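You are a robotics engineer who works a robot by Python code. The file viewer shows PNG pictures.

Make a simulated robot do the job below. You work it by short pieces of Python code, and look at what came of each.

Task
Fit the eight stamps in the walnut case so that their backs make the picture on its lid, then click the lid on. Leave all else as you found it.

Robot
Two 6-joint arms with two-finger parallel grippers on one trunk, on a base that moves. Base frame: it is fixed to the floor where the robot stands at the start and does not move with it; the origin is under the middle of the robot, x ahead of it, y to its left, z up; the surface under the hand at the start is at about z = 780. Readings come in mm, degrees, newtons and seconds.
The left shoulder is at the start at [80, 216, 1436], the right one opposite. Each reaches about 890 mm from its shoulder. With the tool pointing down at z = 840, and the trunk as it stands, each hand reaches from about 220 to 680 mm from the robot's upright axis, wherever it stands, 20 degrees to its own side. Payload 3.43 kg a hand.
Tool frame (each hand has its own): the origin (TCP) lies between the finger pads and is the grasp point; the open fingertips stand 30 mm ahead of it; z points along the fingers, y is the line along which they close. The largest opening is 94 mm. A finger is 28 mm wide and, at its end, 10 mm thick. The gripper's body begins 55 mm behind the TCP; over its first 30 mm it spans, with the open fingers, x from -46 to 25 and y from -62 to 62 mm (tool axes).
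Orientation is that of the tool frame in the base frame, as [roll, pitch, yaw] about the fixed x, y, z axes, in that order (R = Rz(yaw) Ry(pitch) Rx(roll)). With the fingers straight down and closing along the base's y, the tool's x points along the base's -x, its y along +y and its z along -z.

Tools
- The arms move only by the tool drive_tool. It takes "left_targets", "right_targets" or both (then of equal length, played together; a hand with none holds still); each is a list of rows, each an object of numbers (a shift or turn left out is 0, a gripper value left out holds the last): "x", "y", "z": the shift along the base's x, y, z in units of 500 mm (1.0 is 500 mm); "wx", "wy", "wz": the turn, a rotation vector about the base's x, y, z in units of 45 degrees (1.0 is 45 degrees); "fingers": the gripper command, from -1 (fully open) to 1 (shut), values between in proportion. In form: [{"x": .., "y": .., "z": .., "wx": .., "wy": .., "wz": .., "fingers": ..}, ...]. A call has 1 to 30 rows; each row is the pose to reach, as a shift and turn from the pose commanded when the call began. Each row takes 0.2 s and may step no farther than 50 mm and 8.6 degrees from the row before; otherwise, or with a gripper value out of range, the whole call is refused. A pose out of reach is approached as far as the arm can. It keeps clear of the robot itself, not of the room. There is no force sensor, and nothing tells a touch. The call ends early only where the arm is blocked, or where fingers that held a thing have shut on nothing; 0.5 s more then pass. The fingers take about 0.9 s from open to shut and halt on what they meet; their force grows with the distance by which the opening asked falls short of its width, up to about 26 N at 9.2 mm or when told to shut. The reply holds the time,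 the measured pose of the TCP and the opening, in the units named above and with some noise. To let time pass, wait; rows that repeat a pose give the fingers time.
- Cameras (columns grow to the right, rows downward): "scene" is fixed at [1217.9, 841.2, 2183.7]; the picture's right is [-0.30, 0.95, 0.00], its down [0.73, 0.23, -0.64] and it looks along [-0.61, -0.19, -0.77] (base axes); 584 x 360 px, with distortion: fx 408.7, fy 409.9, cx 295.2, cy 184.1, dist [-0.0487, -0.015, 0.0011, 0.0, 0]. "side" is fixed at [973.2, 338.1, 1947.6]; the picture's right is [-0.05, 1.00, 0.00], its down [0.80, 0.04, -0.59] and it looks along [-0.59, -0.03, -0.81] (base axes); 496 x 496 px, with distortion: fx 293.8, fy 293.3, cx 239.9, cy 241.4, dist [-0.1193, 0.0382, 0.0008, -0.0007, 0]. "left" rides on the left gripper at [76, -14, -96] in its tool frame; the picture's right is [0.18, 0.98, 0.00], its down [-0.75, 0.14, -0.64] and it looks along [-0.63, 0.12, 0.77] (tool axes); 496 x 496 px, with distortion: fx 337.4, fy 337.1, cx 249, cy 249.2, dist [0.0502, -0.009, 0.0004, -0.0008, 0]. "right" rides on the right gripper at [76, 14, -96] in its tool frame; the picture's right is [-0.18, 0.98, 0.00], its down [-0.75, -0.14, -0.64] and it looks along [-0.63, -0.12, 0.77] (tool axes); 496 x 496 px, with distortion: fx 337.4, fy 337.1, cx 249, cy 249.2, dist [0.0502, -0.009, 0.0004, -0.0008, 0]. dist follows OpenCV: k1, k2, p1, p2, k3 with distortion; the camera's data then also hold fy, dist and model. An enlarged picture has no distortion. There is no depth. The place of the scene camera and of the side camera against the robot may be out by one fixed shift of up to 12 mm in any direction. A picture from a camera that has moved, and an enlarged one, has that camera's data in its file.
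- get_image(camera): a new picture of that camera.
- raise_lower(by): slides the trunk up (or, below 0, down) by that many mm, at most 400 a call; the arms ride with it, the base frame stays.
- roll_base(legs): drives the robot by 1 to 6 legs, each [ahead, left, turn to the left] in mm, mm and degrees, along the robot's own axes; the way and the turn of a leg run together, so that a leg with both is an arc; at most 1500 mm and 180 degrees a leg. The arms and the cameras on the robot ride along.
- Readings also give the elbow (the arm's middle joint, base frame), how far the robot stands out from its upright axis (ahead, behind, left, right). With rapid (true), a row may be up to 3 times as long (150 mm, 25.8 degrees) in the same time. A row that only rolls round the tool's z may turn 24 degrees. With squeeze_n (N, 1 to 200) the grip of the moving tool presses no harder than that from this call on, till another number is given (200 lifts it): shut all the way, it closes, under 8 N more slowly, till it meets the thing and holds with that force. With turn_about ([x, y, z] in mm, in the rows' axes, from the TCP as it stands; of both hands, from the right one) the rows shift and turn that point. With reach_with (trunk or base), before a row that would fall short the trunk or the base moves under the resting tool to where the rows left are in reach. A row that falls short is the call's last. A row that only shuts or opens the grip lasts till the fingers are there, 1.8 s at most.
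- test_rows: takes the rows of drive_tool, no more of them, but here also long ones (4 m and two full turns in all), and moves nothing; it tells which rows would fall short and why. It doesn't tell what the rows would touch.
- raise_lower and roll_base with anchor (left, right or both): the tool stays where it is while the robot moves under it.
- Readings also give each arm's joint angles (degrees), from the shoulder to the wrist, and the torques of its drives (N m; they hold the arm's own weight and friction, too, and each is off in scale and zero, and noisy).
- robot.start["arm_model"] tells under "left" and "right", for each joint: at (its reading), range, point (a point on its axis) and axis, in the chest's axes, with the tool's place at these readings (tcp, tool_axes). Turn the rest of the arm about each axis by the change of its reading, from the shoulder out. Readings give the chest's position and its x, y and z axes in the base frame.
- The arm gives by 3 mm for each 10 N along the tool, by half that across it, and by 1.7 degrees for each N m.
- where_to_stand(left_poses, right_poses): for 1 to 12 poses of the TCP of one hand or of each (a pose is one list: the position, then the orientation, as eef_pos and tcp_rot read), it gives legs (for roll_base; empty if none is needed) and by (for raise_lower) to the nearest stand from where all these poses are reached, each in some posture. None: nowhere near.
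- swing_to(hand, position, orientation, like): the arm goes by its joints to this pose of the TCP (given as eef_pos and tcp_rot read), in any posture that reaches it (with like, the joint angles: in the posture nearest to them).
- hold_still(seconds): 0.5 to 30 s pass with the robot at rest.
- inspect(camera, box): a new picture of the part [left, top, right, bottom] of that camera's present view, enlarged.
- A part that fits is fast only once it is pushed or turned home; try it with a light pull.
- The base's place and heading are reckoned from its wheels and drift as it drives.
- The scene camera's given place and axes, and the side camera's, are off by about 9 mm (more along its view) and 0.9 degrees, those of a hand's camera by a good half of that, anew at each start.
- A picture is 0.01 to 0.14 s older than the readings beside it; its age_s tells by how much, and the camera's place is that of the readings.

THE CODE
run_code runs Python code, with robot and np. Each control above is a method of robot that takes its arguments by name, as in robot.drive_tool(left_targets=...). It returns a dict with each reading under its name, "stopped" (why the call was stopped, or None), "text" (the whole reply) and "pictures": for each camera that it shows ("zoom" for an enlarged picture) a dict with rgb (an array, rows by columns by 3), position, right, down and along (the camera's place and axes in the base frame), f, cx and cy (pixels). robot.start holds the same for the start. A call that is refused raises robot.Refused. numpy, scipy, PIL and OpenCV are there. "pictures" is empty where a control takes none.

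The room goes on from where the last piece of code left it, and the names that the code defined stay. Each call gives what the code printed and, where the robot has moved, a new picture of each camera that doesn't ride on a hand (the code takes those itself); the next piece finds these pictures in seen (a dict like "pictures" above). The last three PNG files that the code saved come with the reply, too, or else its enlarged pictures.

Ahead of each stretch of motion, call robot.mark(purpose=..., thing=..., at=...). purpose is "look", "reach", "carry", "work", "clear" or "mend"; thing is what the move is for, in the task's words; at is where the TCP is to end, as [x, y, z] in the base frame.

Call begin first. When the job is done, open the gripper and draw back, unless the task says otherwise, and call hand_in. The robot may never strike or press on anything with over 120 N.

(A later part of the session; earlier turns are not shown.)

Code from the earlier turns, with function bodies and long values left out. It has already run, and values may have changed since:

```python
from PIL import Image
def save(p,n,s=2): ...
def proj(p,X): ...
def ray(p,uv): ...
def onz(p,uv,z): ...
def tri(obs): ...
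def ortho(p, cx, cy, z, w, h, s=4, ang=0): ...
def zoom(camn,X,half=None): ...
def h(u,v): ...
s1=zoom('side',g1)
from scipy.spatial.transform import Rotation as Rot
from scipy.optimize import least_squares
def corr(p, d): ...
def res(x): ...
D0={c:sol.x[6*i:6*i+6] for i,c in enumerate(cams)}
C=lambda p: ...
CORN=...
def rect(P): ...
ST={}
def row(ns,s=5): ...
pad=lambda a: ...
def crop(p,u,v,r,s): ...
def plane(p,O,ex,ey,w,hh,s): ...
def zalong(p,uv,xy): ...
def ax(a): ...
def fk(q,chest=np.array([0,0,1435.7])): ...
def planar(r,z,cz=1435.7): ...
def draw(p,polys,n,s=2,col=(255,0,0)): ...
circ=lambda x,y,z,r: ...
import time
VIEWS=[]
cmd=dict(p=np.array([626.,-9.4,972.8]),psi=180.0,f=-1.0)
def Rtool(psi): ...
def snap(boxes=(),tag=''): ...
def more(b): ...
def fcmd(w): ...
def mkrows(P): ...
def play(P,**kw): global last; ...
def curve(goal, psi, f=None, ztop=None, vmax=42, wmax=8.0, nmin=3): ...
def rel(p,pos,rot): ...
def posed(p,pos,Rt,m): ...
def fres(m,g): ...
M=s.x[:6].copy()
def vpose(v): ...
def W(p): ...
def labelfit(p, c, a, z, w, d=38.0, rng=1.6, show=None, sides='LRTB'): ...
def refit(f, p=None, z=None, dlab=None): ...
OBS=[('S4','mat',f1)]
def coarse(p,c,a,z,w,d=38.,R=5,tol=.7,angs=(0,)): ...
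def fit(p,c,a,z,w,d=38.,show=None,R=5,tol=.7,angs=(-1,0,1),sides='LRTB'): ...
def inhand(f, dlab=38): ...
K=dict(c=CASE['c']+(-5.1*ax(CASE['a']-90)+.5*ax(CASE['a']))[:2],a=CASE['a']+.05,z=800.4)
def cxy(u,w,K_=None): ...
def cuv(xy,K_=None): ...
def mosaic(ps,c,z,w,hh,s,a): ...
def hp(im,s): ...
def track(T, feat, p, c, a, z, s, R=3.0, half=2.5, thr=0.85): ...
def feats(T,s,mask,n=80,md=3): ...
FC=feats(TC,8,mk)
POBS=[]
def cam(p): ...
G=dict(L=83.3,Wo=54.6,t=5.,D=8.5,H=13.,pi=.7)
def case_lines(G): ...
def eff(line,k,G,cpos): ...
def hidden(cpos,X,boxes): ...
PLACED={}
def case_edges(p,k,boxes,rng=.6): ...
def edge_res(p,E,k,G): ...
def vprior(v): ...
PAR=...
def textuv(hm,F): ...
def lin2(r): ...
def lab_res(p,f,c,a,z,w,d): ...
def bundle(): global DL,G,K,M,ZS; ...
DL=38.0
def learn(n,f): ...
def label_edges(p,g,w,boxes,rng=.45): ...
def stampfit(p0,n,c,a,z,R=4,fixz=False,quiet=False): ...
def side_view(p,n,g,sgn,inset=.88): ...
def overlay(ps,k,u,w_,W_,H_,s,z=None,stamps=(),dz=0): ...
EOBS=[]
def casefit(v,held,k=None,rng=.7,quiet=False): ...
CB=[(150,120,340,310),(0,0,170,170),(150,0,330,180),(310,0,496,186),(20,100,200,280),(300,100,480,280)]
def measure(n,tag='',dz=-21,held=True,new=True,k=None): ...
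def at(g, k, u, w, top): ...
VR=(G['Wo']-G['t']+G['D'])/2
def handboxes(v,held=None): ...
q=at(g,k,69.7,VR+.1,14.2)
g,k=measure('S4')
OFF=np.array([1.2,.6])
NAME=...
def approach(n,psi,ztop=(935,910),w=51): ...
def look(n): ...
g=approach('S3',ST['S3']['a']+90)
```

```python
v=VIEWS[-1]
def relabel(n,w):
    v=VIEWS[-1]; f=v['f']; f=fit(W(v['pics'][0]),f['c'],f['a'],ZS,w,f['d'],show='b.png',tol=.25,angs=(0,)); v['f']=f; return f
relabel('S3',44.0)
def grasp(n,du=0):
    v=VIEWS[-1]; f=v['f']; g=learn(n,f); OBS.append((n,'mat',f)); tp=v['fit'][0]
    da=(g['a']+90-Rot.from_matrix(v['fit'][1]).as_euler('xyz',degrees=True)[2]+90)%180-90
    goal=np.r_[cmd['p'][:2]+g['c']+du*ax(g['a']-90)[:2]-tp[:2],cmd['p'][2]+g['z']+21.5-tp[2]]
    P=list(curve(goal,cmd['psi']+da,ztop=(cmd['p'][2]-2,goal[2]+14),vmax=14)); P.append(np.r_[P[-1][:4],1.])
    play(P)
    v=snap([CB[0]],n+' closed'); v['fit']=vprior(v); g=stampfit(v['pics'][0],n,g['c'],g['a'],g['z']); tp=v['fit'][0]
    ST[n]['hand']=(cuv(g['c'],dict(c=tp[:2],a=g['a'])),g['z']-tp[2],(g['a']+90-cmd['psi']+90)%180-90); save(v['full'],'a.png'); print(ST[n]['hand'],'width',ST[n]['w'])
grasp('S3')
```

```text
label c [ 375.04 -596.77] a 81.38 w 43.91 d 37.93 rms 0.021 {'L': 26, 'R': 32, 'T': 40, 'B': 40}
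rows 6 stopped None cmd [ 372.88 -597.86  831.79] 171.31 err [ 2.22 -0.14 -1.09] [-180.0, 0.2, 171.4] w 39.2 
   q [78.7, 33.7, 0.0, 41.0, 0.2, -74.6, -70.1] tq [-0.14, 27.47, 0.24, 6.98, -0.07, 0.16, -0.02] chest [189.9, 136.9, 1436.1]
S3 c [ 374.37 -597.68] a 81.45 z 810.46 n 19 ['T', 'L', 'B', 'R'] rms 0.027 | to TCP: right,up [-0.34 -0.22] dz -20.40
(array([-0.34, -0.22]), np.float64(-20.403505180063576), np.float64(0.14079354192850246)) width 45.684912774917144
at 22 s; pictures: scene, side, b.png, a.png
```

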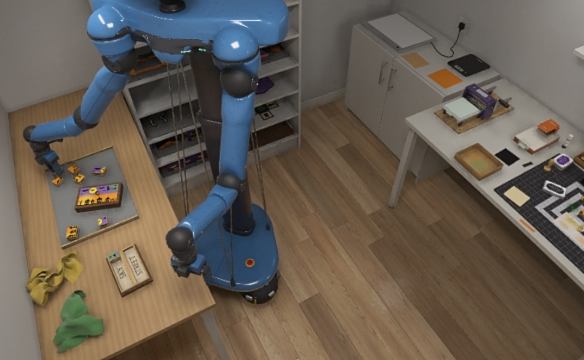

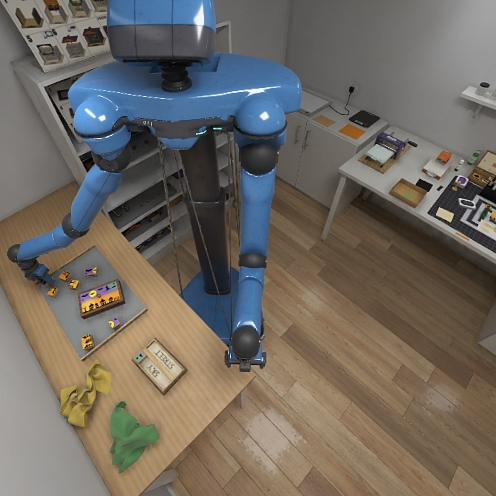

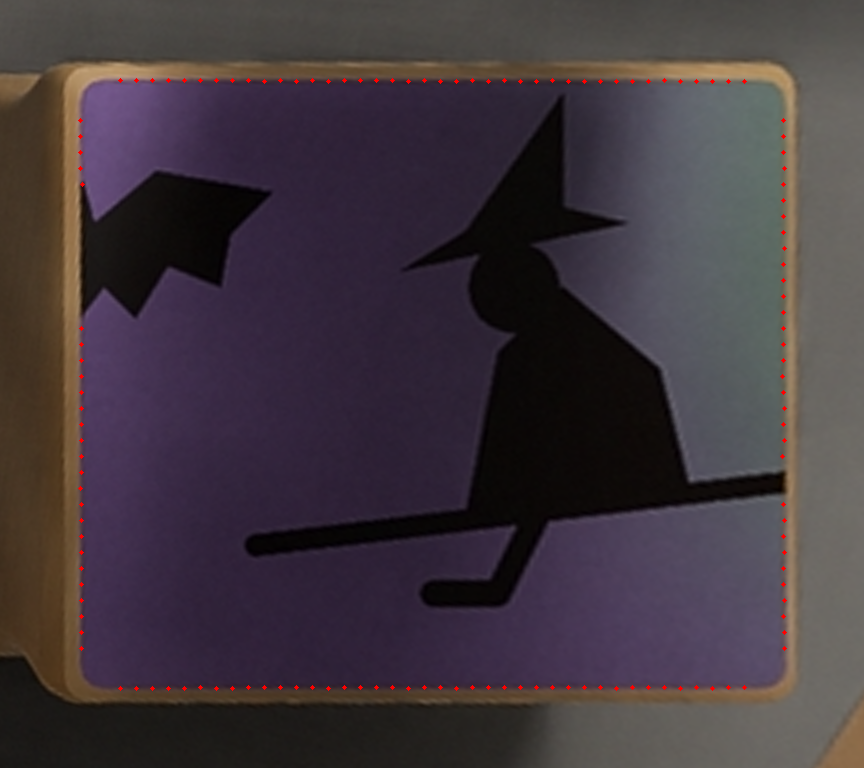

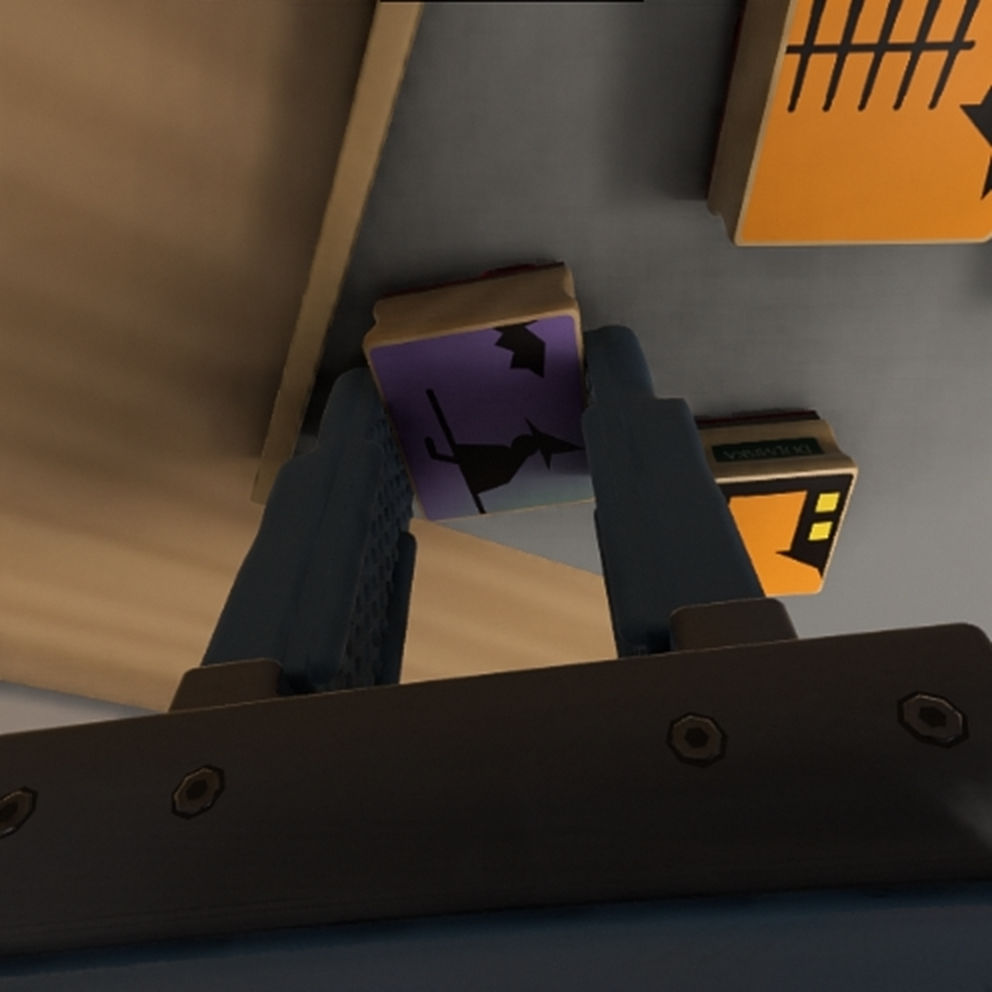

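```python
KC=dict(c=np.array([698.7,.7]),a=-38.5,z=804.9)
def carry(n,u,w,top,psi,ztop=(950,905),k=None):
    o,dz,da=ST[n]['hand']
    goal=np.r_[cxy(u-o[0],w-o[1],KC),KC['z']+top-dz]
    P=list(curve(goal+[0,0,4],psi-da,ztop=ztop)); P.append(np.r_[goal,P[-1][3:]]); P=np.array(P); print(P[[0,1,2,3,-4,-3,-2,-1],:4].round(0).tolist())
    t=robot.test_rows(right_targets=mkrows(P))['text']
    if 'every row' not in t: print(t); return
    robot.mark(purpose='carry',thing=NAME[n],at=[float(goal[0]),float(goal[1]),838.])
    play(P); g,k=measure(n,dz=dz,k=k); save(VIEWS[-1]['full'],'a.png'); return g,k
U3=PLACED['S4'][0]-ST['S4']['w']/2-ST['S3']['w']/2; print(U3)
g,k=carry('S3',U3-5,VR,28.5,51.6)
```

```text
32.86692084461079
[[373.0, -598.0, 845.0, 171.0], [374.0, -595.0, 872.0, 171.0], [387.0, -575.0, 903.0, 166.0], [406.0, -542.0, 917.0, 159.0], [693.0, -59.0, 887.0, 56.0], [703.0, -41.0, 871.0, 52.0], [704.0, -40.0, 858.0, 51.0], [704.0, -40.0, 854.0, 51.0]]
rows 21 stopped None cmd [704.   -39.56 853.8 ] 51.46 err [ 1.9   0.26 -1.3 ] [179.9, 0.1, 51.3] w 39.2 
   q [-5.2, 13.2, 0.0, 77.5, -0.1, -90.6, 134.0] tq [-0.16, 19.42, 0.16, 7.75, -0.08, 0.2, -0.08] chest [189.9, 137.1, 1436.1]
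case vs K [0.08 0.14] da -0.01 dz -0.68 text 51 rms 0.59 {'oT': -0.04, 'dB': 0.07, 'dT': -0.17, 'qT': 0.09, 'oB': -0.04, 'iB': 0.02, 'pB': 0.02, 'pT': -0.05}
S3 c [705.31 -38.55] a -38.73 z 832.35 n 19 ['T', 'L', 'B', 'R'] rms 0.051 | to TCP: right,up [-0.09 -0.23] dz -20.68
IN CASE u,v [28.38 28.88] da -0.31 top over rim 28.30 | case in cmd frame [698.89   0.82] 804.82
at 27 s; pictures: scene, side, a.png
```

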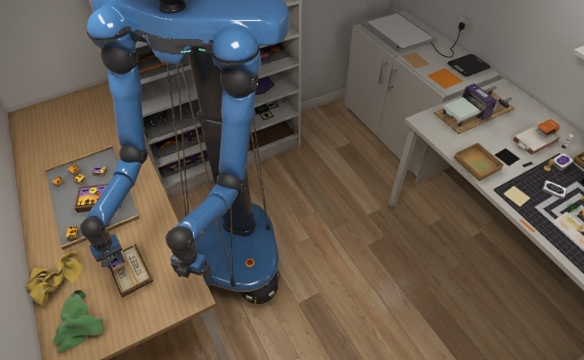

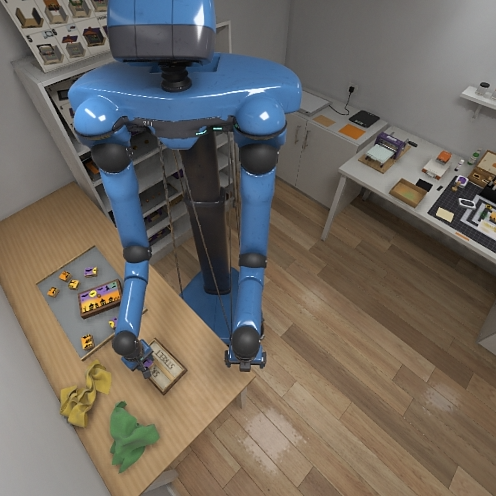

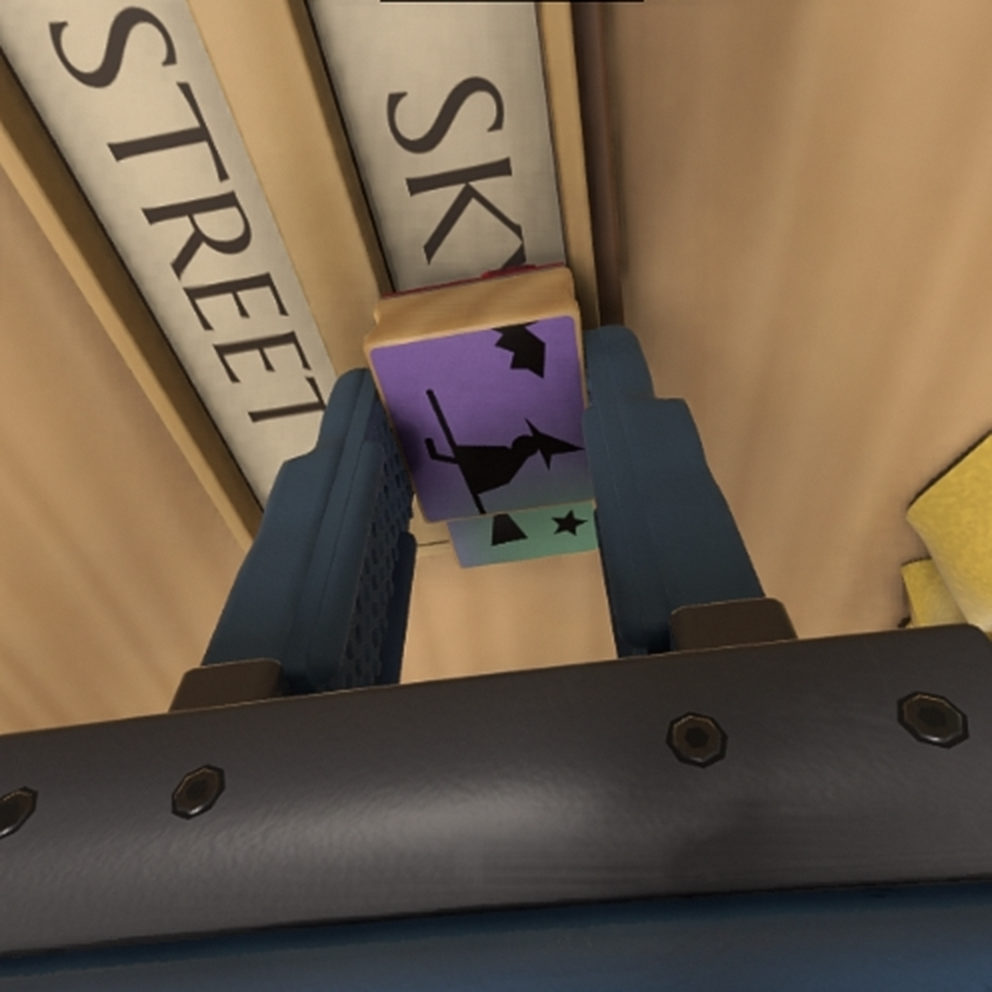

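```python
def lower(g,k,u1,w):
    u0=cuv(g['c'],k)[0]; t0=g['z']-k['z']; w=w-.15*0
    play([at(g,k,u0+(u1-u0)*s,w,t) for s,t in ((.1,t0-2.5),(.25,22.5),(.45,18.5),(.7,15),(.9,13.3),(1,12.8))])
lower(g,k,U3+.1,VR-.1)
g,k=measure('S3',dz=-20.6); save(VIEWS[-1]['pics'][0],'a.png')
```

```text
rows 6 stopped None cmd [701.17 -43.17 838.3 ] 51.77 err [ 1.93 -1.13 -1.1 ] [179.9, 0.1, 51.8] w 39.2 
   q [-4.8, 13.1, 0.0, 74.8, -0.1, -87.8, 132.9] tq [0.37, 18.51, 0.22, 7.82, -0.04, 0.09, 0.0] chest [190.0, 137.1, 1436.1]
case vs K [0.8  0.41] da -0.01 dz -0.22 text 51 rms 0.77 {'oT': -0.04, 'dT': -0.24, 'qT': 0.11, 'oB': -0.07, 'iB': 0.0, 'dB': 0.06, 'pB': 0.04, 'pT': -0.05}
S3 c [702.7  -42.98] a -38.18 z 817.03 n 19 ['T', 'L', 'B', 'R'] rms 0.040 | to TCP: right,up [-0.14 -0.2 ] dz -20.57
IN CASE u,v [32.75 29.31] da 0.24 top over rim 12.52 | case in cmd frame [698.48   0.93] 805.22
at 28 s; pictures: scene, side, a.png
```

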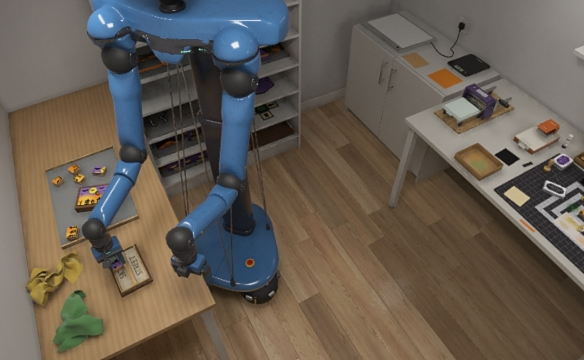

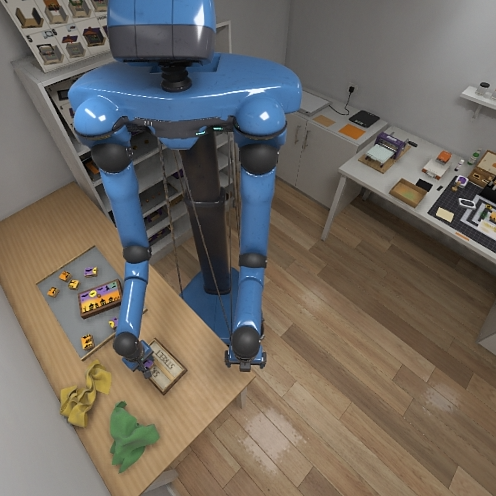

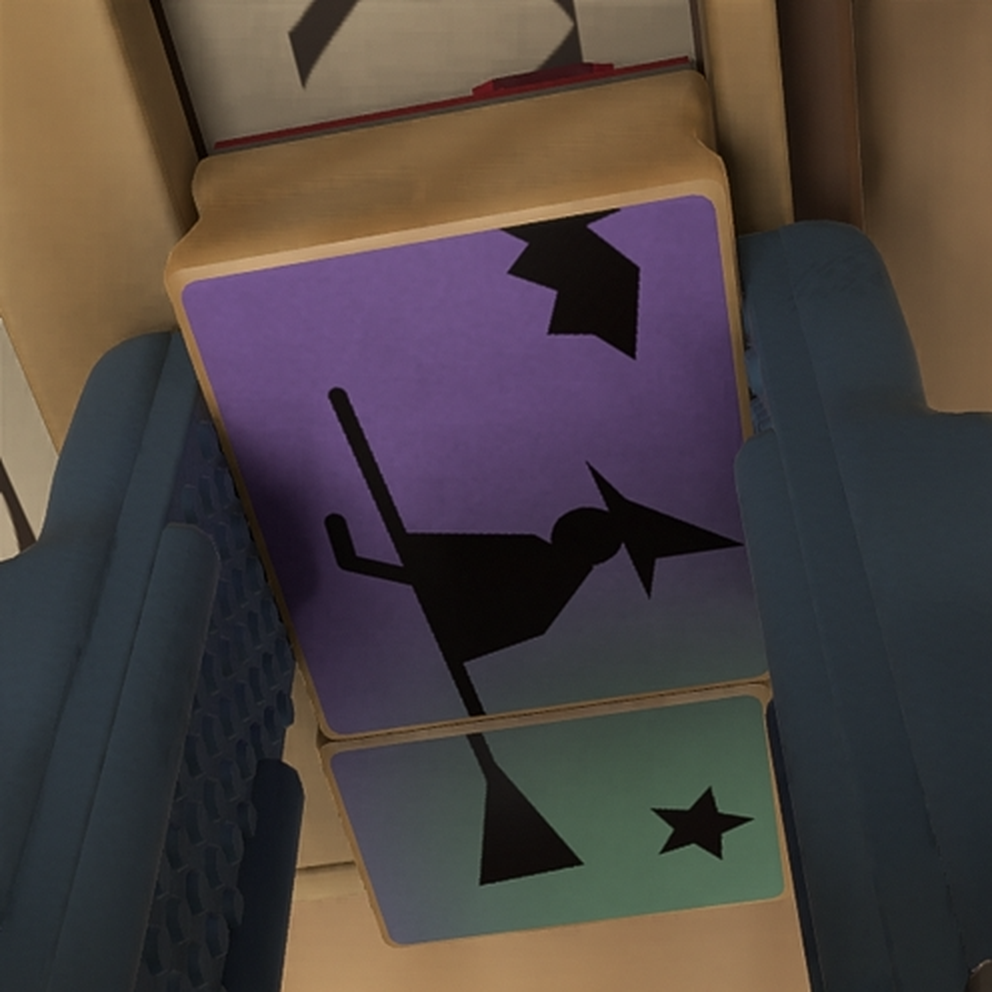

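```python
def release(n,w=44):
    robot.mark(purpose='clear',thing=NAME[n],at=[float(x) for x in cmd['p']])
    play([[*cmd['p'],cmd['psi'],fcmd(w)]])
    g,k=measure(n,dz=ST[n]['hand'][1]-.5,k=VIEWS[-1].get('k')); PLACED[n]=cuv(g['c'],k); save(VIEWS[-1]['pics'][0],'c.png'); return g,k
g4=stampfit(VIEWS[-1]['pics'][0],'S4',cxy(*PLACED['S4'],k),k['a'],k['z']+12.24,fixz=True); print(cuv(g4['c'],k))
g,k=release('S3')
if abs(g['z']-k['z']-12.2)<1: g=approach('S2',-137.7+270,ztop=(905,895))
```

```text
S4 c [678.94 -71.45] a -38.25 z 816.75 n 11 ['T', 'L', 'B', 'R'] rms 0.067 | to TCP: right,up [36.94 -1.23] dz -20.85
[69.83 28.39]
rows 1 stopped None cmd [701.17 -43.17 838.3 ] 51.77 err [ 1.13  1.17 -0.5 ] [179.9, 0.1, 51.8] w 44.0 
   q [-4.8, 13.0, 0.0, 75.0, -0.1, -87.9, 133.0] tq [0.18, 18.64, 0.37, 7.99, -0.04, 0.15, -0.04] chest [189.9, 137.1, 1436.1]
case vs K [-0.03  0.69] da -0.01 dz -0.62 text 50 rms 0.71 {'oT': -0.03, 'dT': -0.22, 'qT': 0.11, 'oB': -0.07, 'iB': 0.01, 'dB': 0.08, 'pB': 0.04, 'pT': -0.05}
S3 c [703.7  -41.58] a -37.93 z 816.21 n 19 ['T', 'L', 'B', 'R'] rms 0.034 | to TCP: right,up [-1.3   0.05] dz -21.32
IN CASE u,v [31.87 28.94] da 0.48 top over rim 12.09 | case in cmd frame [699.12   0.78] 804.9
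[[701.0, -43.0, 852.0, 52.0], [696.0, -49.0, 878.0, 55.0], [681.0, -66.0, 890.0, 63.0], [665.0, -83.0, 895.0, 71.0], [574.0, -185.0, 891.0, 118.0], [559.0, -202.0, 885.0, 126.0], [549.0, -214.0, 874.0, 132.0], [548.0, -215.0, 860.0, 132.0]]
rows 13 stopped None cmd [ 548.25 -214.86  860.  ] 132.3 err [2.55 0.76 0.7 ] [179.9, -0.2, 132.2] w 50.2 
   q [26.0, -7.1, 0.0, 102.5, 0.2, -95.6, 21.8] tq [-0.47, 10.37, 0.25, 7.66, -0.12, 0.16, 0.02] chest [190.1, 137.0, 1436.1]
label c [ 550.27 -215.17] a -137.87 w 33.22 d 39.22 rms 0.075 {'L': 22, 'R': 27, 'T': 29, 'B': 17}
{'c': array([ 548.96, -213.  ]), 'a': np.float64(-137.87149654382495), 'w': np.float64(32.14471082160509), 'd': np.float64(37.950626783948834), 'z': np.float64(815.1221622422265)} to TCP [-0.97  1.59]
at 32 s; pictures: scene, side, c.png, a.png, b.png
```

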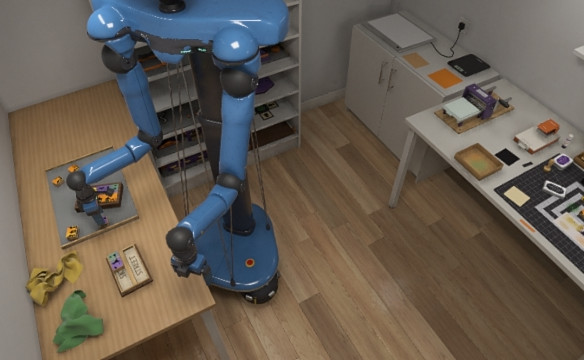

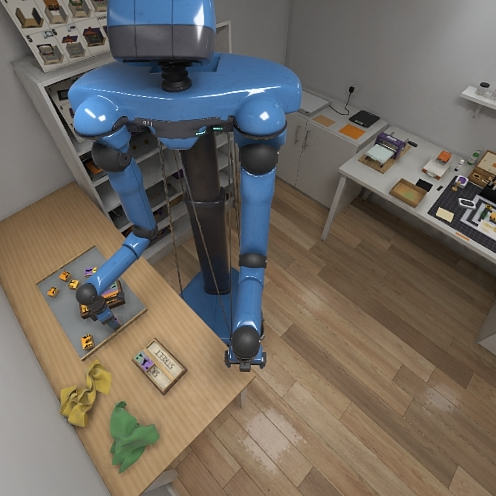

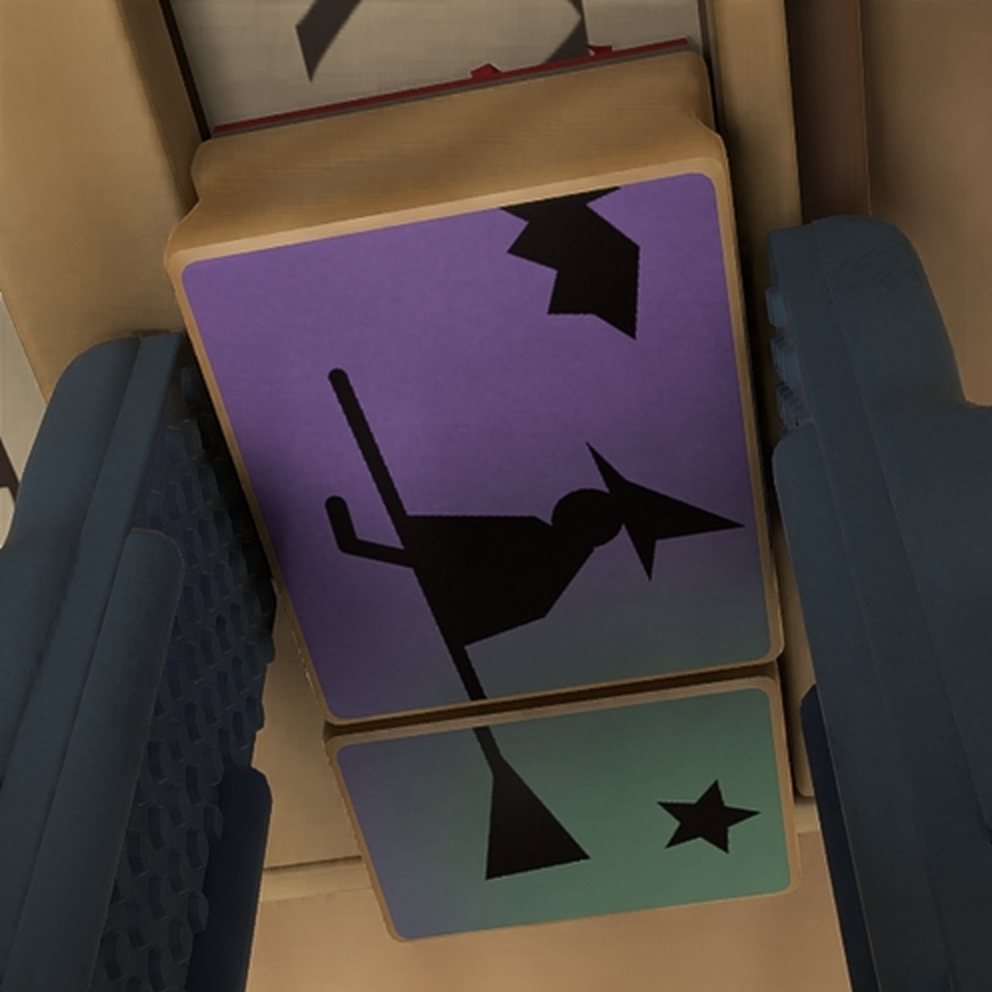

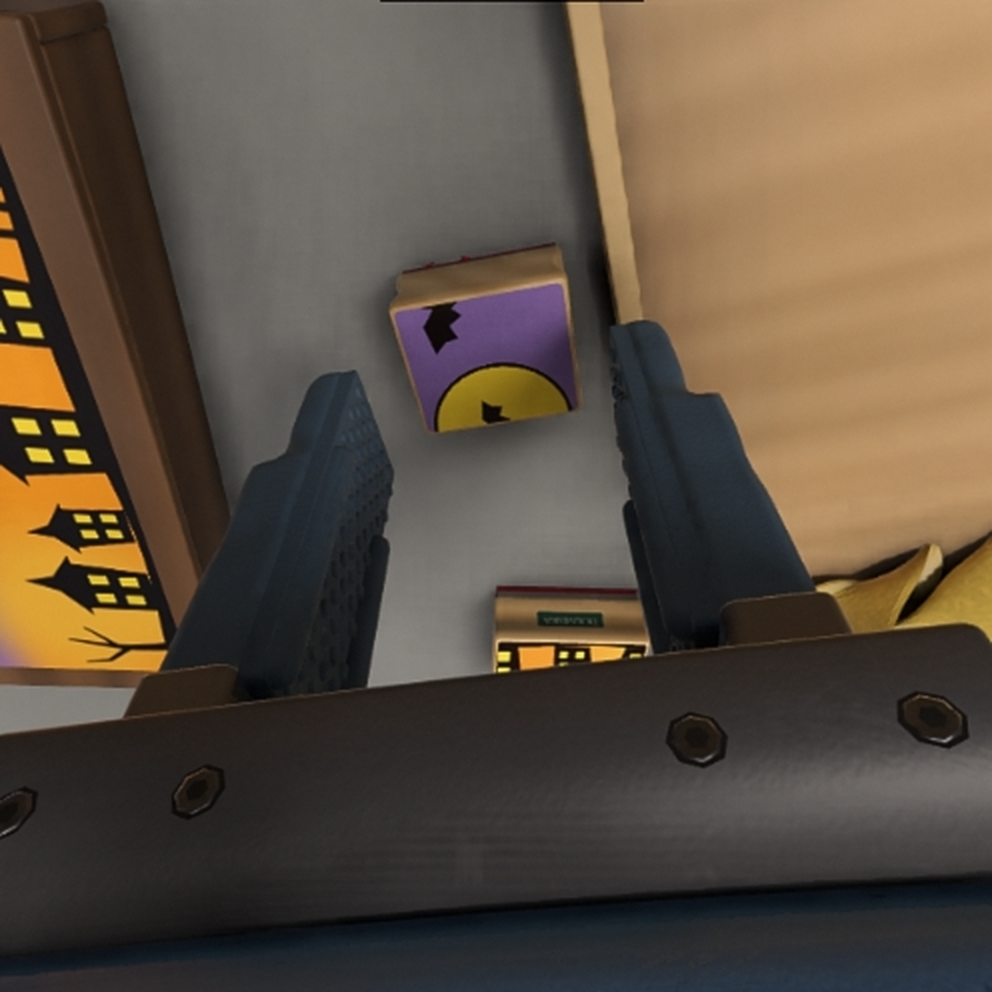

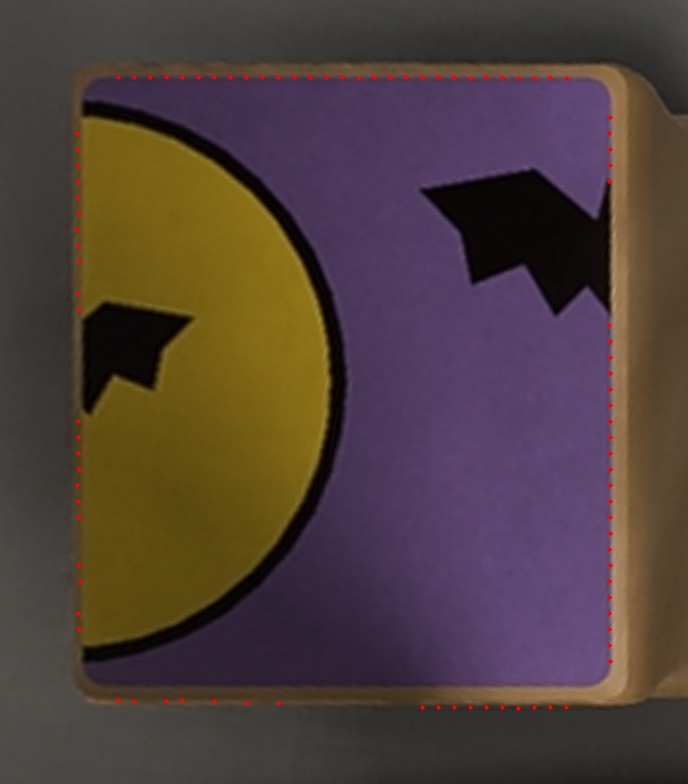

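```python
def relabel(n,w,d=38.,du=0,dv=0):
    v=VIEWS[-1]; f=v['f']; f=labelfit(W(v['pics'][0]),f['c']+(du*ax(f['a']-90)+dv*ax(f['a']))[:2],f['a'],ZS,w,d,.3,show='b.png'); v['f']=f; print(refit(f,dlab=DL)); return f
relabel('S2',32.95,38.05,.15,.55)
def tiltfit(v,n,g=None,pi=0):
    p=W(v['pics'][pi]); g=g or v['g']; s_=ST[n]; tp=v['fit'][0]; psi=v['cmd'][1]
    boxes=[(tp+s*(v['w']/2+5)*ax(psi+90)+[0,0,25],psi+90,(16,7,40)) for s in (1,-1)]
    i,uv=track(s_['T'],s_['F'],p,g['c'],g['a'],g['z'],10,R=1,half=2.,thr=.8); E=label_edges(p,g,s_['lw'],boxes)
    def loc(x,uv):
        B=np.array([ax(g['a']-90),ax(g['a']),[0,0,1]]).T@Rot.from_rotvec(x[3:],degrees=True).as_matrix(); c,r=ray(p,uv); o=(c-np.r_[g['c'],g['z']]-x[:3])@B; r=r@B
        return (o-r*(o[2]/r[:,2])[:,None])[:,:2]
    def rr(x):
        o=list((loc(x,uv)-s_['F'][i]).ravel())
        for k,u in E.items():
            q=loc(x,u); o+=[2*e for e in lin2({'L':-q[:,0]-s_['lw']/2,'R':q[:,0]-s_['lw']/2,'T':q[:,1]-DL/2,'B':-q[:,1]-DL/2}[k])]
        return np.array(o)
    so=least_squares(rr,np.zeros(6),loss='soft_l1',f_scale=.03); x=so.x
    print(v['tag'],v['id'],'shift r,u,z',np.r_[cuv(x[:2],dict(c=np.zeros(2),a=g['a'])),x[2]],'tilt about right, up(+ = right side down), yaw',x[3:],'rms %.3f'%np.sqrt(np.mean(so.fun**2))); return x
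for vv in VIEWS:
    if 'g' in vv: tiltfit(vv,vv['tag'][:2])
```

```text
label c [ 549.82 -215.58] a -137.70 w 33.20 d 38.01 rms 0.029 {'L': 24, 'R': 26, 'T': 29, 'B': 29}
{'c': array([ 549.75, -215.47]), 'a': np.float64(-137.70039723771077), 'w': np.float64(33.148877836158086), 'd': np.float64(37.95062678380924), 'z': np.float64(810.7239200400218)}
S4  5 shift r,u,z [ 0.14 -0.01 -0.18] tilt about right, up(+ = right side down), yaw [-0.49 -0.35 -0.21] rms 0.044
S4  6 shift r,u,z [ 0.15 -0.02 -0.22] tilt about right, up(+ = right side down), yaw [-0.47 -0.3  -0.22] rms 0.043
S4  7 shift r,u,z [-0.01  0.01  0.02] tilt about right, up(+ = right side down), yaw [-0.29  0.1  -0.17] rms 0.043
S3  10 shift r,u,z [-0.24  0.05  0.38] tilt about right, up(+ = right side down), yaw [0.   0.35 0.02] rms 0.024
S3  11 shift r,u,z [-0.15  0.03  0.24] tilt about right, up(+ = right side down), yaw [0.04 0.24 0.02] rms 0.029
S3  12 shift r,u,z [-0.04  0.01  0.07] tilt about right, up(+ = right side down), yaw [-0.18  0.09 -0.06] rms 0.027
at 32 s; pictures: b.png
```

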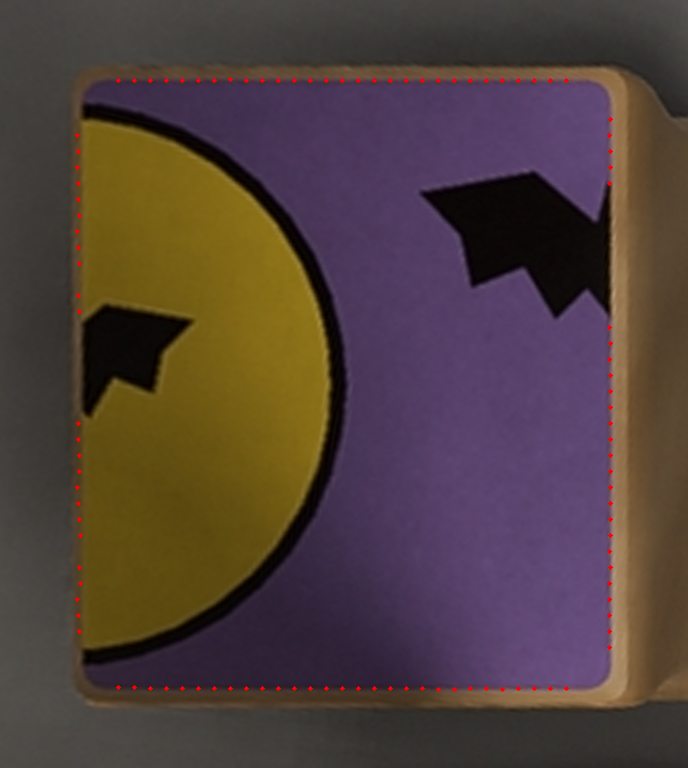

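```python
vv=VIEWS[12]; g4=stampfit(vv['pics'][0],'S4',cxy(*PLACED['S4'],vv['k']),vv['k']['a'],vv['k']['z']+12.24,fixz=True); print(cuv(g4['c'],vv['k']))
grasp('S2')
```

```text
S4 c [679.74 -70.94] a -38.17 z 816.36 n 11 ['T', 'L', 'B', 'R'] rms 0.060 | to TCP: right,up [36.59 -0.65] dz -21.17
[69.76 28.41]
rows 6 stopped None cmd [ 548.07 -215.75  831.87] 132.34 err [0.63 1.95 0.63] [-179.9, -0.2, 132.2] w 39.5 
   q [26.0, -7.0, 0.0, 97.2, 0.0, -90.4, 21.8] tq [0.6, 9.98, 0.23, 7.38, 0.05, 0.01, -0.07] chest [189.6, 137.2, 1436.1]
S2 c [ 549.17 -215.8 ] a -137.60 z 810.69 n 8 ['T', 'L', 'R'] rms 0.045 | to TCP: right,up [-0.95  0.24] dz -20.99
(array([-0.95,  0.24]), np.float64(-20.986515789542523), np.float64(0.061176839131093175)) width 34.908877836158084
at 35 s; pictures: scene, side, a.png
```

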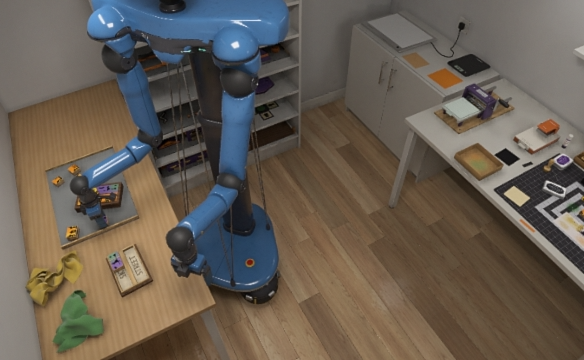

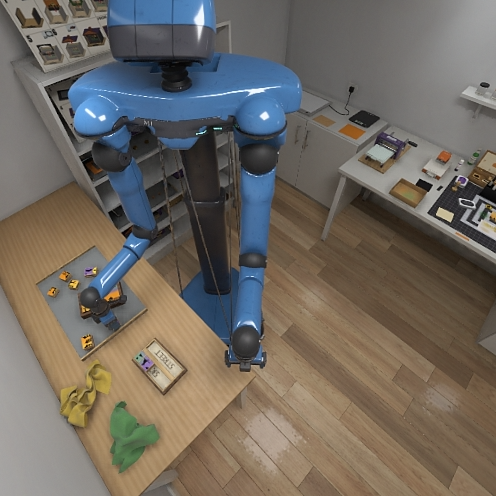

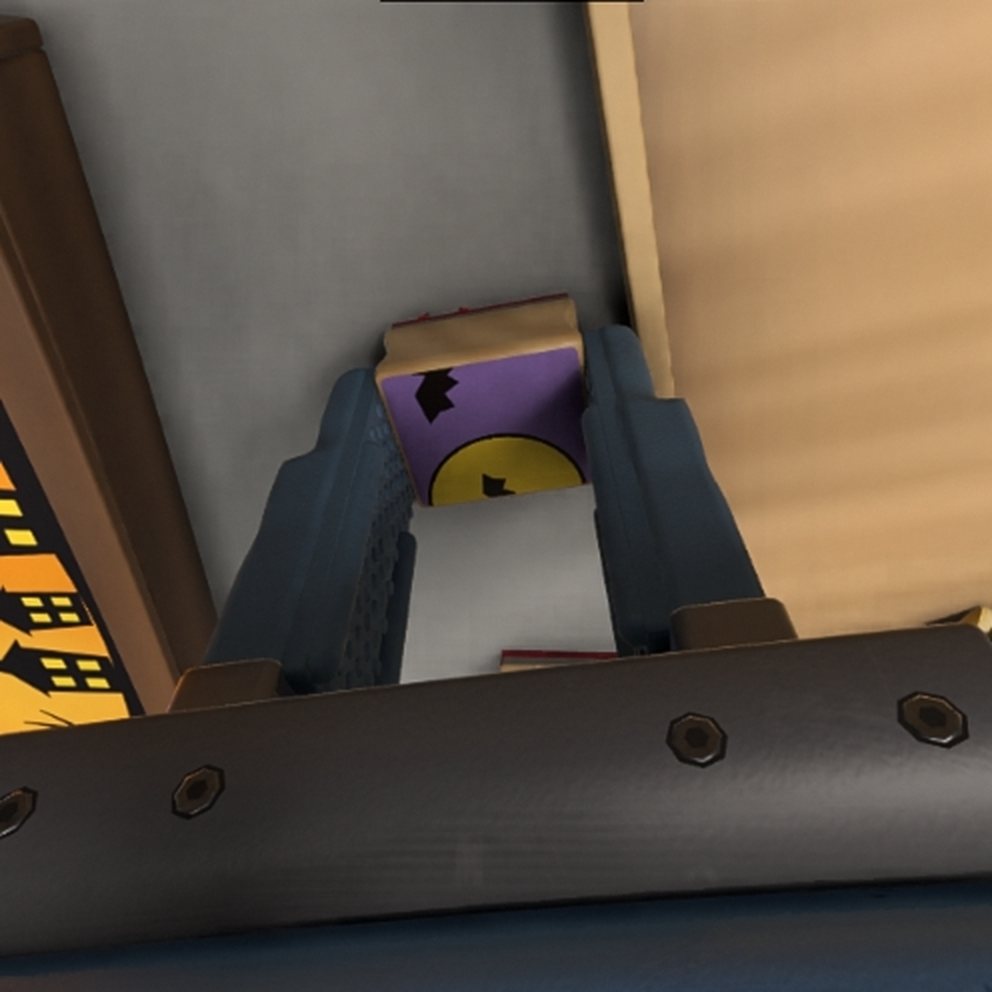

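```python
U2=PLACED['S3'][0]-ST['S3']['w']/2-ST['S2']['w']/2; print(U2)
g,k=carry('S2',U2-5,VR,28.5,231.6,ztop=(905,895))
def others(ns,v=None):
    v=v or VIEWS[-1]; k=v['k']; o={}
    for n in ns:
        X=np.r_[cxy(*PLACED[n],k),k['z']+12.2]; uv=proj(W(v['full']),[X+sx*(ST[n]['w']/2+3)*ax(k['a']-90)+sy*23*ax(k['a']) for sx in(1,-1) for sy in (1,-1)])
        b=np.clip(np.r_[uv.min(0),uv.max(0)],0,496)
        if min(b[2:]-b[:2])<40: continue
        p=more(b); v['pics'].pop(); v.setdefault('extra',[]).append(p)
        try: gg=stampfit(p,n,X[:2],k['a'],X[2],fixz=True,quiet=True); o[n]=cuv(gg['c'],k); print('  ',n,o[n],'da %.2f'%(gg['a']-k['a']))
        except Exception as e: print(n,'not seen')
    return o
others(['S3','S4']); tiltfit(VIEWS[-1],'S2')
```

```text
-8.425890400934673
[[548.0, -216.0, 845.0, 132.0], [552.0, -211.0, 871.0, 135.0], [566.0, -195.0, 886.0, 142.0], [580.0, -179.0, 892.0, 150.0], [719.0, -19.0, 883.0, 226.0], [728.0, -9.0, 872.0, 231.0], [729.0, -7.0, 858.0, 232.0], [729.0, -7.0, 854.0, 232.0]]
rows 17 stopped None cmd [728.97  -7.43 854.39] 231.54 err [ 0.53  0.03 -1.79] [180.0, 0.0, -128.7] w 39.5 
   q [-8.8, 18.1, 0.0, 70.4, 0.0, -88.6, -42.5] tq [0.37, 20.72, 0.17, 8.24, -0.05, 0.18, -0.03] chest [190.0, 137.1, 1436.1]
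case vs K [-0.62  0.58] da -0.08 dz -0.58 text 40 rms 0.67 {'oT': -0.04, 'iT': -0.03, 'pT': 0.02, 'dB': 0.01, 'oL': -0.3, 'iL': -0.33, 'pL': -0.05, 'oB': 0.02, 'iB': 0.06, 'pB': 0.1}
S2 c [729.84  -6.63] a -38.60 z 832.91 n 8 ['T', 'R'] rms 0.032 | to TCP: right,up [-0.7   0.06] dz -20.47
IN CASE u,v [-11.2   27.81] da -0.12 top over rim 28.75 | case in cmd frame [700.72   1.61] 805.16
   S3 [31.08 29.  ] da 0.42
S2  15 shift r,u,z [-0.13  0.03 -0.22] tilt about right, up(+ = right side down), yaw [ 0.4   0.08 -0.07] rms 0.024
at 38 s; pictures: scene, side, a.png
```

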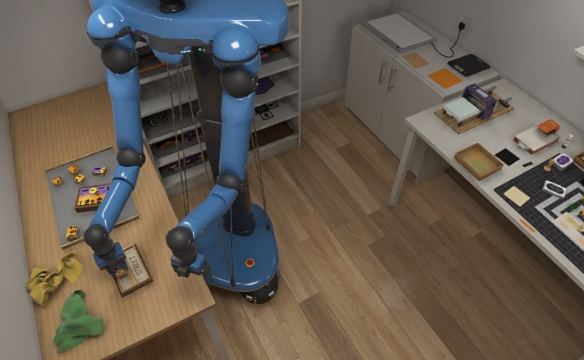

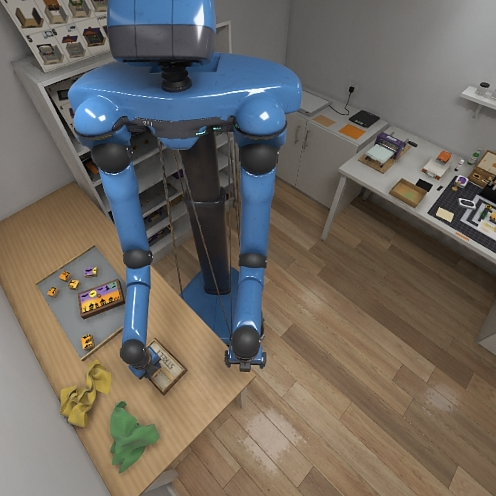

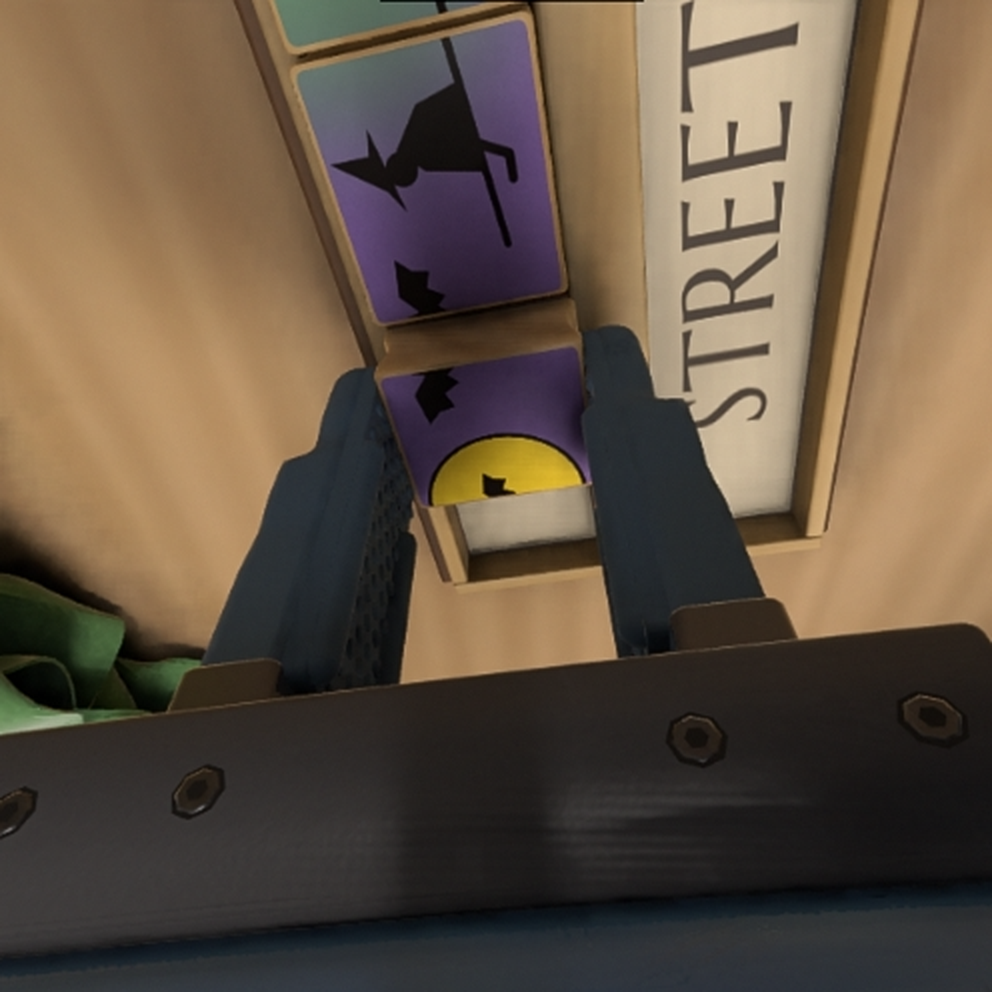

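```python
def bundle():
    global M,K,G,ZS
    used=sorted({o[1]['view'] for o in POBS if 'view' in o[1]}|{o[0]['view'] for o in EOBS if 'view' in o[0]}|{o[2]['p']['view'] for o in OBS})
    for i in used: PAR.setdefault(i,np.zeros(6))
    for n,_,f in OBS: PAR.setdefault(n,np.r_[f['c'],f['a'],f['w']])
    PAR.setdefault('top',np.array([12.2]))
    keys=list(PAR); cuts=np.cumsum([len(PAR[k]) for k in keys])[:-1]; pri={i:vprior(VIEWS[i]) for i in used}
    def pose(P,i): return pri[i][0]+P[i][:3],Rot.from_rotvec(P[i][3:],degrees=True).as_matrix()@pri[i][1]
    cache={}
    def res(x,parts=False):
        P=dict(zip(keys,np.split(x,cuts))); k=dict(c=P['k'][:2],a=P['k'][2],z=P['k'][3]); Gg=dict(zip(G,P['G']))
        Q=lambda p: posed(p,*pose(P,p['view']),P['m']) if p['cam']=='right' else corr(p,P[p['cam']])
        def memo(tag,p,deps,fn):
            key=(tag,np.concatenate([P[d] for d in deps+(['m',p['view']] if p['cam']=='right' else [p['cam']])]).tobytes())
            if key not in cache: cache[key]=list(fn())
            return cache[key]
        R={'fing':fres(P['m'],P['g']),'m':np.r_[P['m'][:3]/3,P['m'][3:]/.35],'fix':np.r_[P['side'],P['scene']]/np.tile([10,10,12,.6,.6,.6],2),'views':np.concatenate([P[i]/[.6,.6,.6,.08,.08,.08] for i in used]),'text':[],'edge':[],'lab':[]}
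        for j,(_,p,i,uv) in enumerate(POBS): R['text']+=memo(('t',j),p,['k','G','hom'],lambda:(cuv(onz(Q(p),uv,k['z']-Gg['H']),k)-textuv(P['hom'],FC[i])).ravel()/(.06*max(1,np.sqrt(len(i)/6))*(1 if p['cam']=='right' else 1.5)))
        for j,(p,E) in enumerate(EOBS): R['edge']+=memo(('e',j),p,['k','G'],lambda:np.array([lin2(r) for r in edge_res(Q(p),E,k,Gg).values()]).ravel()/(.12 if p['cam']=='right' else .3))
        for j,(n,kind,f) in enumerate(OBS): R['lab']+=memo(('l',j),f['p'],[n,'sz','k','top'],lambda:lab_res(Q(f['p']),f,P[n][:2],P[n][2],P['sz'][0] if kind=='mat' else k['z']+P['top'][0],P[n][3],P['sz'][1])/.04)
        return R if parts else np.concatenate([np.array(r) for r in R.values()])
    s=least_squares(res,np.concatenate([PAR[k] for k in keys]),loss='soft_l1',f_scale=2,x_scale='jac',max_nfev=12,ftol=1e-4)
    PAR.update(zip(keys,np.split(s.x,cuts))); sd=dict(zip(keys,np.split(np.sqrt(np.diag(np.linalg.pinv(s.jac.T@s.jac))),cuts)))
    for k in keys: print(k,PAR[k],'+-',sd[k]) if not isinstance(k,int) else print(k,PAR[k],'tcp-cmd',pose(PAR,k)[0]-VIEWS[k]['cmd'][0])
    print({k:(len(r),round(float(np.sqrt(np.mean(np.square(r)))),2)) for k,r in res(s.x,True).items()})
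    M=PAR['m'];K=dict(c=PAR['k'][:2],a=PAR['k'][2],z=PAR['k'][3]);G=dict(zip(G,PAR['G']));ZS=PAR['sz'][0]; D0['side']=PAR['side'];D0['scene']=PAR['scene']
    for i in used: VIEWS[i]['fit']=pose(PAR,i)
def addview(v): POBS.extend(v['TX']); EOBS.extend([e for e in v['ED'] if e[1]])
def addstamp(key,n,p0):
    v=VIEWS[p0['view']]; k=v['k']; g=stampfit(p0,n,cxy(*PLACED[n],k),k['a'],k['z']+12.2,quiet=True); tp=v['fit'][0]; psi=v['cmd'][1]
    boxes=[(tp+s*(v['w']/2+5)*ax(psi+90)+[0,0,25],psi+90,(16,7,40)) for s in (1,-1)]
    OBS.append((key,'case',dict(g,w=ST[n]['lw'],p=p0,uv=label_edges(W(p0),g,ST[n]['lw'],boxes)))); print(key,list(OBS[-1][2]['uv']))
for i in (7,10,12,15): addview(VIEWS[i])
addstamp('S3c','S3',VIEWS[12]['pics'][0]); addstamp('S3c','S3',VIEWS[15]['extra'][0]); addstamp('S4c','S4',VIEWS[7]['pics'][0])
t=time.time();bundle();print(time.time()-t)
```

```text
S3c ['T', 'L', 'B', 'R']
S3c ['T', 'L', 'B', 'R']
S4c ['T', 'L', 'B', 'R']
m [ 0.44  0.79  3.54 -0.01 -0.36 -0.18] +- [0.3  0.19 0.52 0.05 0.06 0.07]
g [ 0.5  13.65 29.97] +- [0.14 0.07 0.3 ]
side [-3.1  -5.01  6.22  0.67 -0.27  0.55] +- [4.39 4.62 3.83 0.21 0.19 0.13]
scene [-1.56  3.05 -0.43  0.23 -0.32 -0.35] +- [4.24 3.96 5.05 0.13 0.14 0.09]
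k [700.35   1.73 -38.36 804.68] +- [0.28 0.29 0.08 0.6 ]
G [83.12 54.73  5.17  8.45 11.4   0.52] +- [0.25 0.16 0.03 0.03 0.05 0.02]
hom [-0.57 -0.26 -0.57  0.03 -0.65  0.79  0.    0.15] +- [0.3  0.05 0.06 0.04 0.29 0.01 0.1  0.1 ]
sz [810.53  37.92] +- [0.61 0.12]
0 [ 0.29  0.08  0.22  0.07 -0.01  0.03] tcp-cmd [-0.7   0.52  0.23]
1 [ 0.3   0.12 -0.02  0.01 -0.01  0.01] tcp-cmd [0.96 1.06 0.3 ]
2 [-0.25 -0.12 -0.02  0.01 -0.03 -0.01] tcp-cmd [ 1.24  0.16 -1.05]
4 [-0.15 -0.15 -0.17  0.02  0.    0.04] tcp-cmd [ 2.06  1.44 -0.72]
S4 [ 525.98 -432.99   54.51   25.78] +- [0.48 0.47 0.12 0.09]
7 [-0.56  0.62  0.62  0.22  0.14  0.23] tcp-cmd [ 2.17  0.78 -0.46]
8 [ 0.01  0.01 -0.    0.01 -0.01 -0.  ] tcp-cmd [2.2  1.09 0.14]
10 [ 0.05 -0.03  0.46  0.08  0.02  0.02] tcp-cmd [ 1.48  0.78 -0.3 ]
12 [-0.31  0.18  0.29  0.19  0.15  0.03] tcp-cmd [ 1.39  0.77 -0.49]
13 [ 0.03 -0.02 -0.11  0.   -0.03  0.  ] tcp-cmd [1.71 0.25 0.24]
15 [-0.46 -0.15  0.39  0.05  0.26  0.16] tcp-cmd [-0.07  0.14 -0.62]
S3 [ 375.03 -596.78   81.38   43.91] +- [0.66 0.61 0.13 0.16]
S2 [ 549.79 -215.56 -137.69   33.18] +- [0.62 0.65 0.15 0.12]
S3c [703.77 -40.87 -37.83  43.75] +- [0.27 0.27 0.11 0.14]
S4c [679.92 -70.44 -38.23  25.97] +- [0.3  0.32 0.16 0.29]
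top [12.69] +- [0.1]
{'fing': (17, 0.81), 'm': (6, 0.68), 'fix': (12, 0.56), 'views': (60, 0.93), 'text': (948, 0.38), 'edge': (306, 0.74), 'lab': (56, 2.02)}
7.244975328445435
at 38 s; pictures: none, as the robot has not moved
```

```python
for n,kind,f in OBS:
    P_=PAR[n]; print(n,f['p']['view'],list(f['uv']),lab_res(W(f['p']),f,P_[:2],P_[2],PAR['sz'][0] if kind=='mat' else K['z']+PAR['top'][0],P_[3],PAR['sz'][1]),{a:np.round(b,2) for a,b in refit(f,dlab=37.95).items()})
v=VIEWS[15]
Image.fromarray(np.hstack([ortho(W(p),*PAR['S3c'][:2],K['z']+12.5,56,50,14,PAR['S3c'][2]) for p in (VIEWS[12]['pics'][0],v['extra'][0])])).save('a.png')
Image.fromarray(overlay([W(p) for p in v['pics']],K,-20,0,160,130,8)).save('b.png')
```

```text
S4 1 ['L', 'R', 'T', 'B'] [-0.    0.01  0.    0.    0.02  0.    0.01  0.01] {'c': array([ 525.99, -433.01]), 'a': np.float64(54.5), 'w': np.float64(25.79), 'd': np.float64(37.95), 'z': np.float64(810.48)}
S4 2 ['L', 'R', 'T', 'B'] [-0.   -0.   -0.02  0.01  0.03  0.    0.02  0.01] {'c': array([ 525.98, -432.99]), 'a': np.float64(54.53), 'w': np.float64(25.77), 'd': np.float64(37.95), 'z': np.float64(810.52)}
S3 8 ['L', 'R', 'T', 'B'] [ 0.01 -0.   -0.01  0.01  0.02 -0.01  0.01  0.  ] {'c': array([ 375.06, -596.79]), 'a': np.float64(81.38), 'w': np.float64(43.93), 'd': np.float64(37.95), 'z': np.float64(810.46)}
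S2 13 ['L', 'R', 'T', 'B'] [ 0.02 -0.03  0.01 -0.    0.04  0.02  0.01  0.05] {'c': array([ 549.76, -215.5 ]), 'a': np.float64(-137.71), 'w': np.float64(33.16), 'd': np.float64(37.95), 'z': np.float64(810.64)}
Traceback (most recent call last):
  File "code37", line 3, in <module>
    P_=PAR[n]; print(n,f['p']['view'],list(f['uv']),lab_res(W(f['p']),f,P_[:2],P_[2],PAR['sz'][0] if kind=='mat' else K['z']+PAR['top'][0],P_[3],PAR['sz'][1]),{a:np.round(b,2) for a,b in refit(f,dlab=37.95).items()})
                                                                                                                                                                                           ~~~~~^^^^^^^^^^^^^^
  File "code16", line 13, in refit
    x=least_squares(rr,[*f['c'],f['a'],f['w'],f['d']]).x
                                              ~^^^^^
KeyError: 'd'
at 38 s; pictures: none, as the robot has not moved
```

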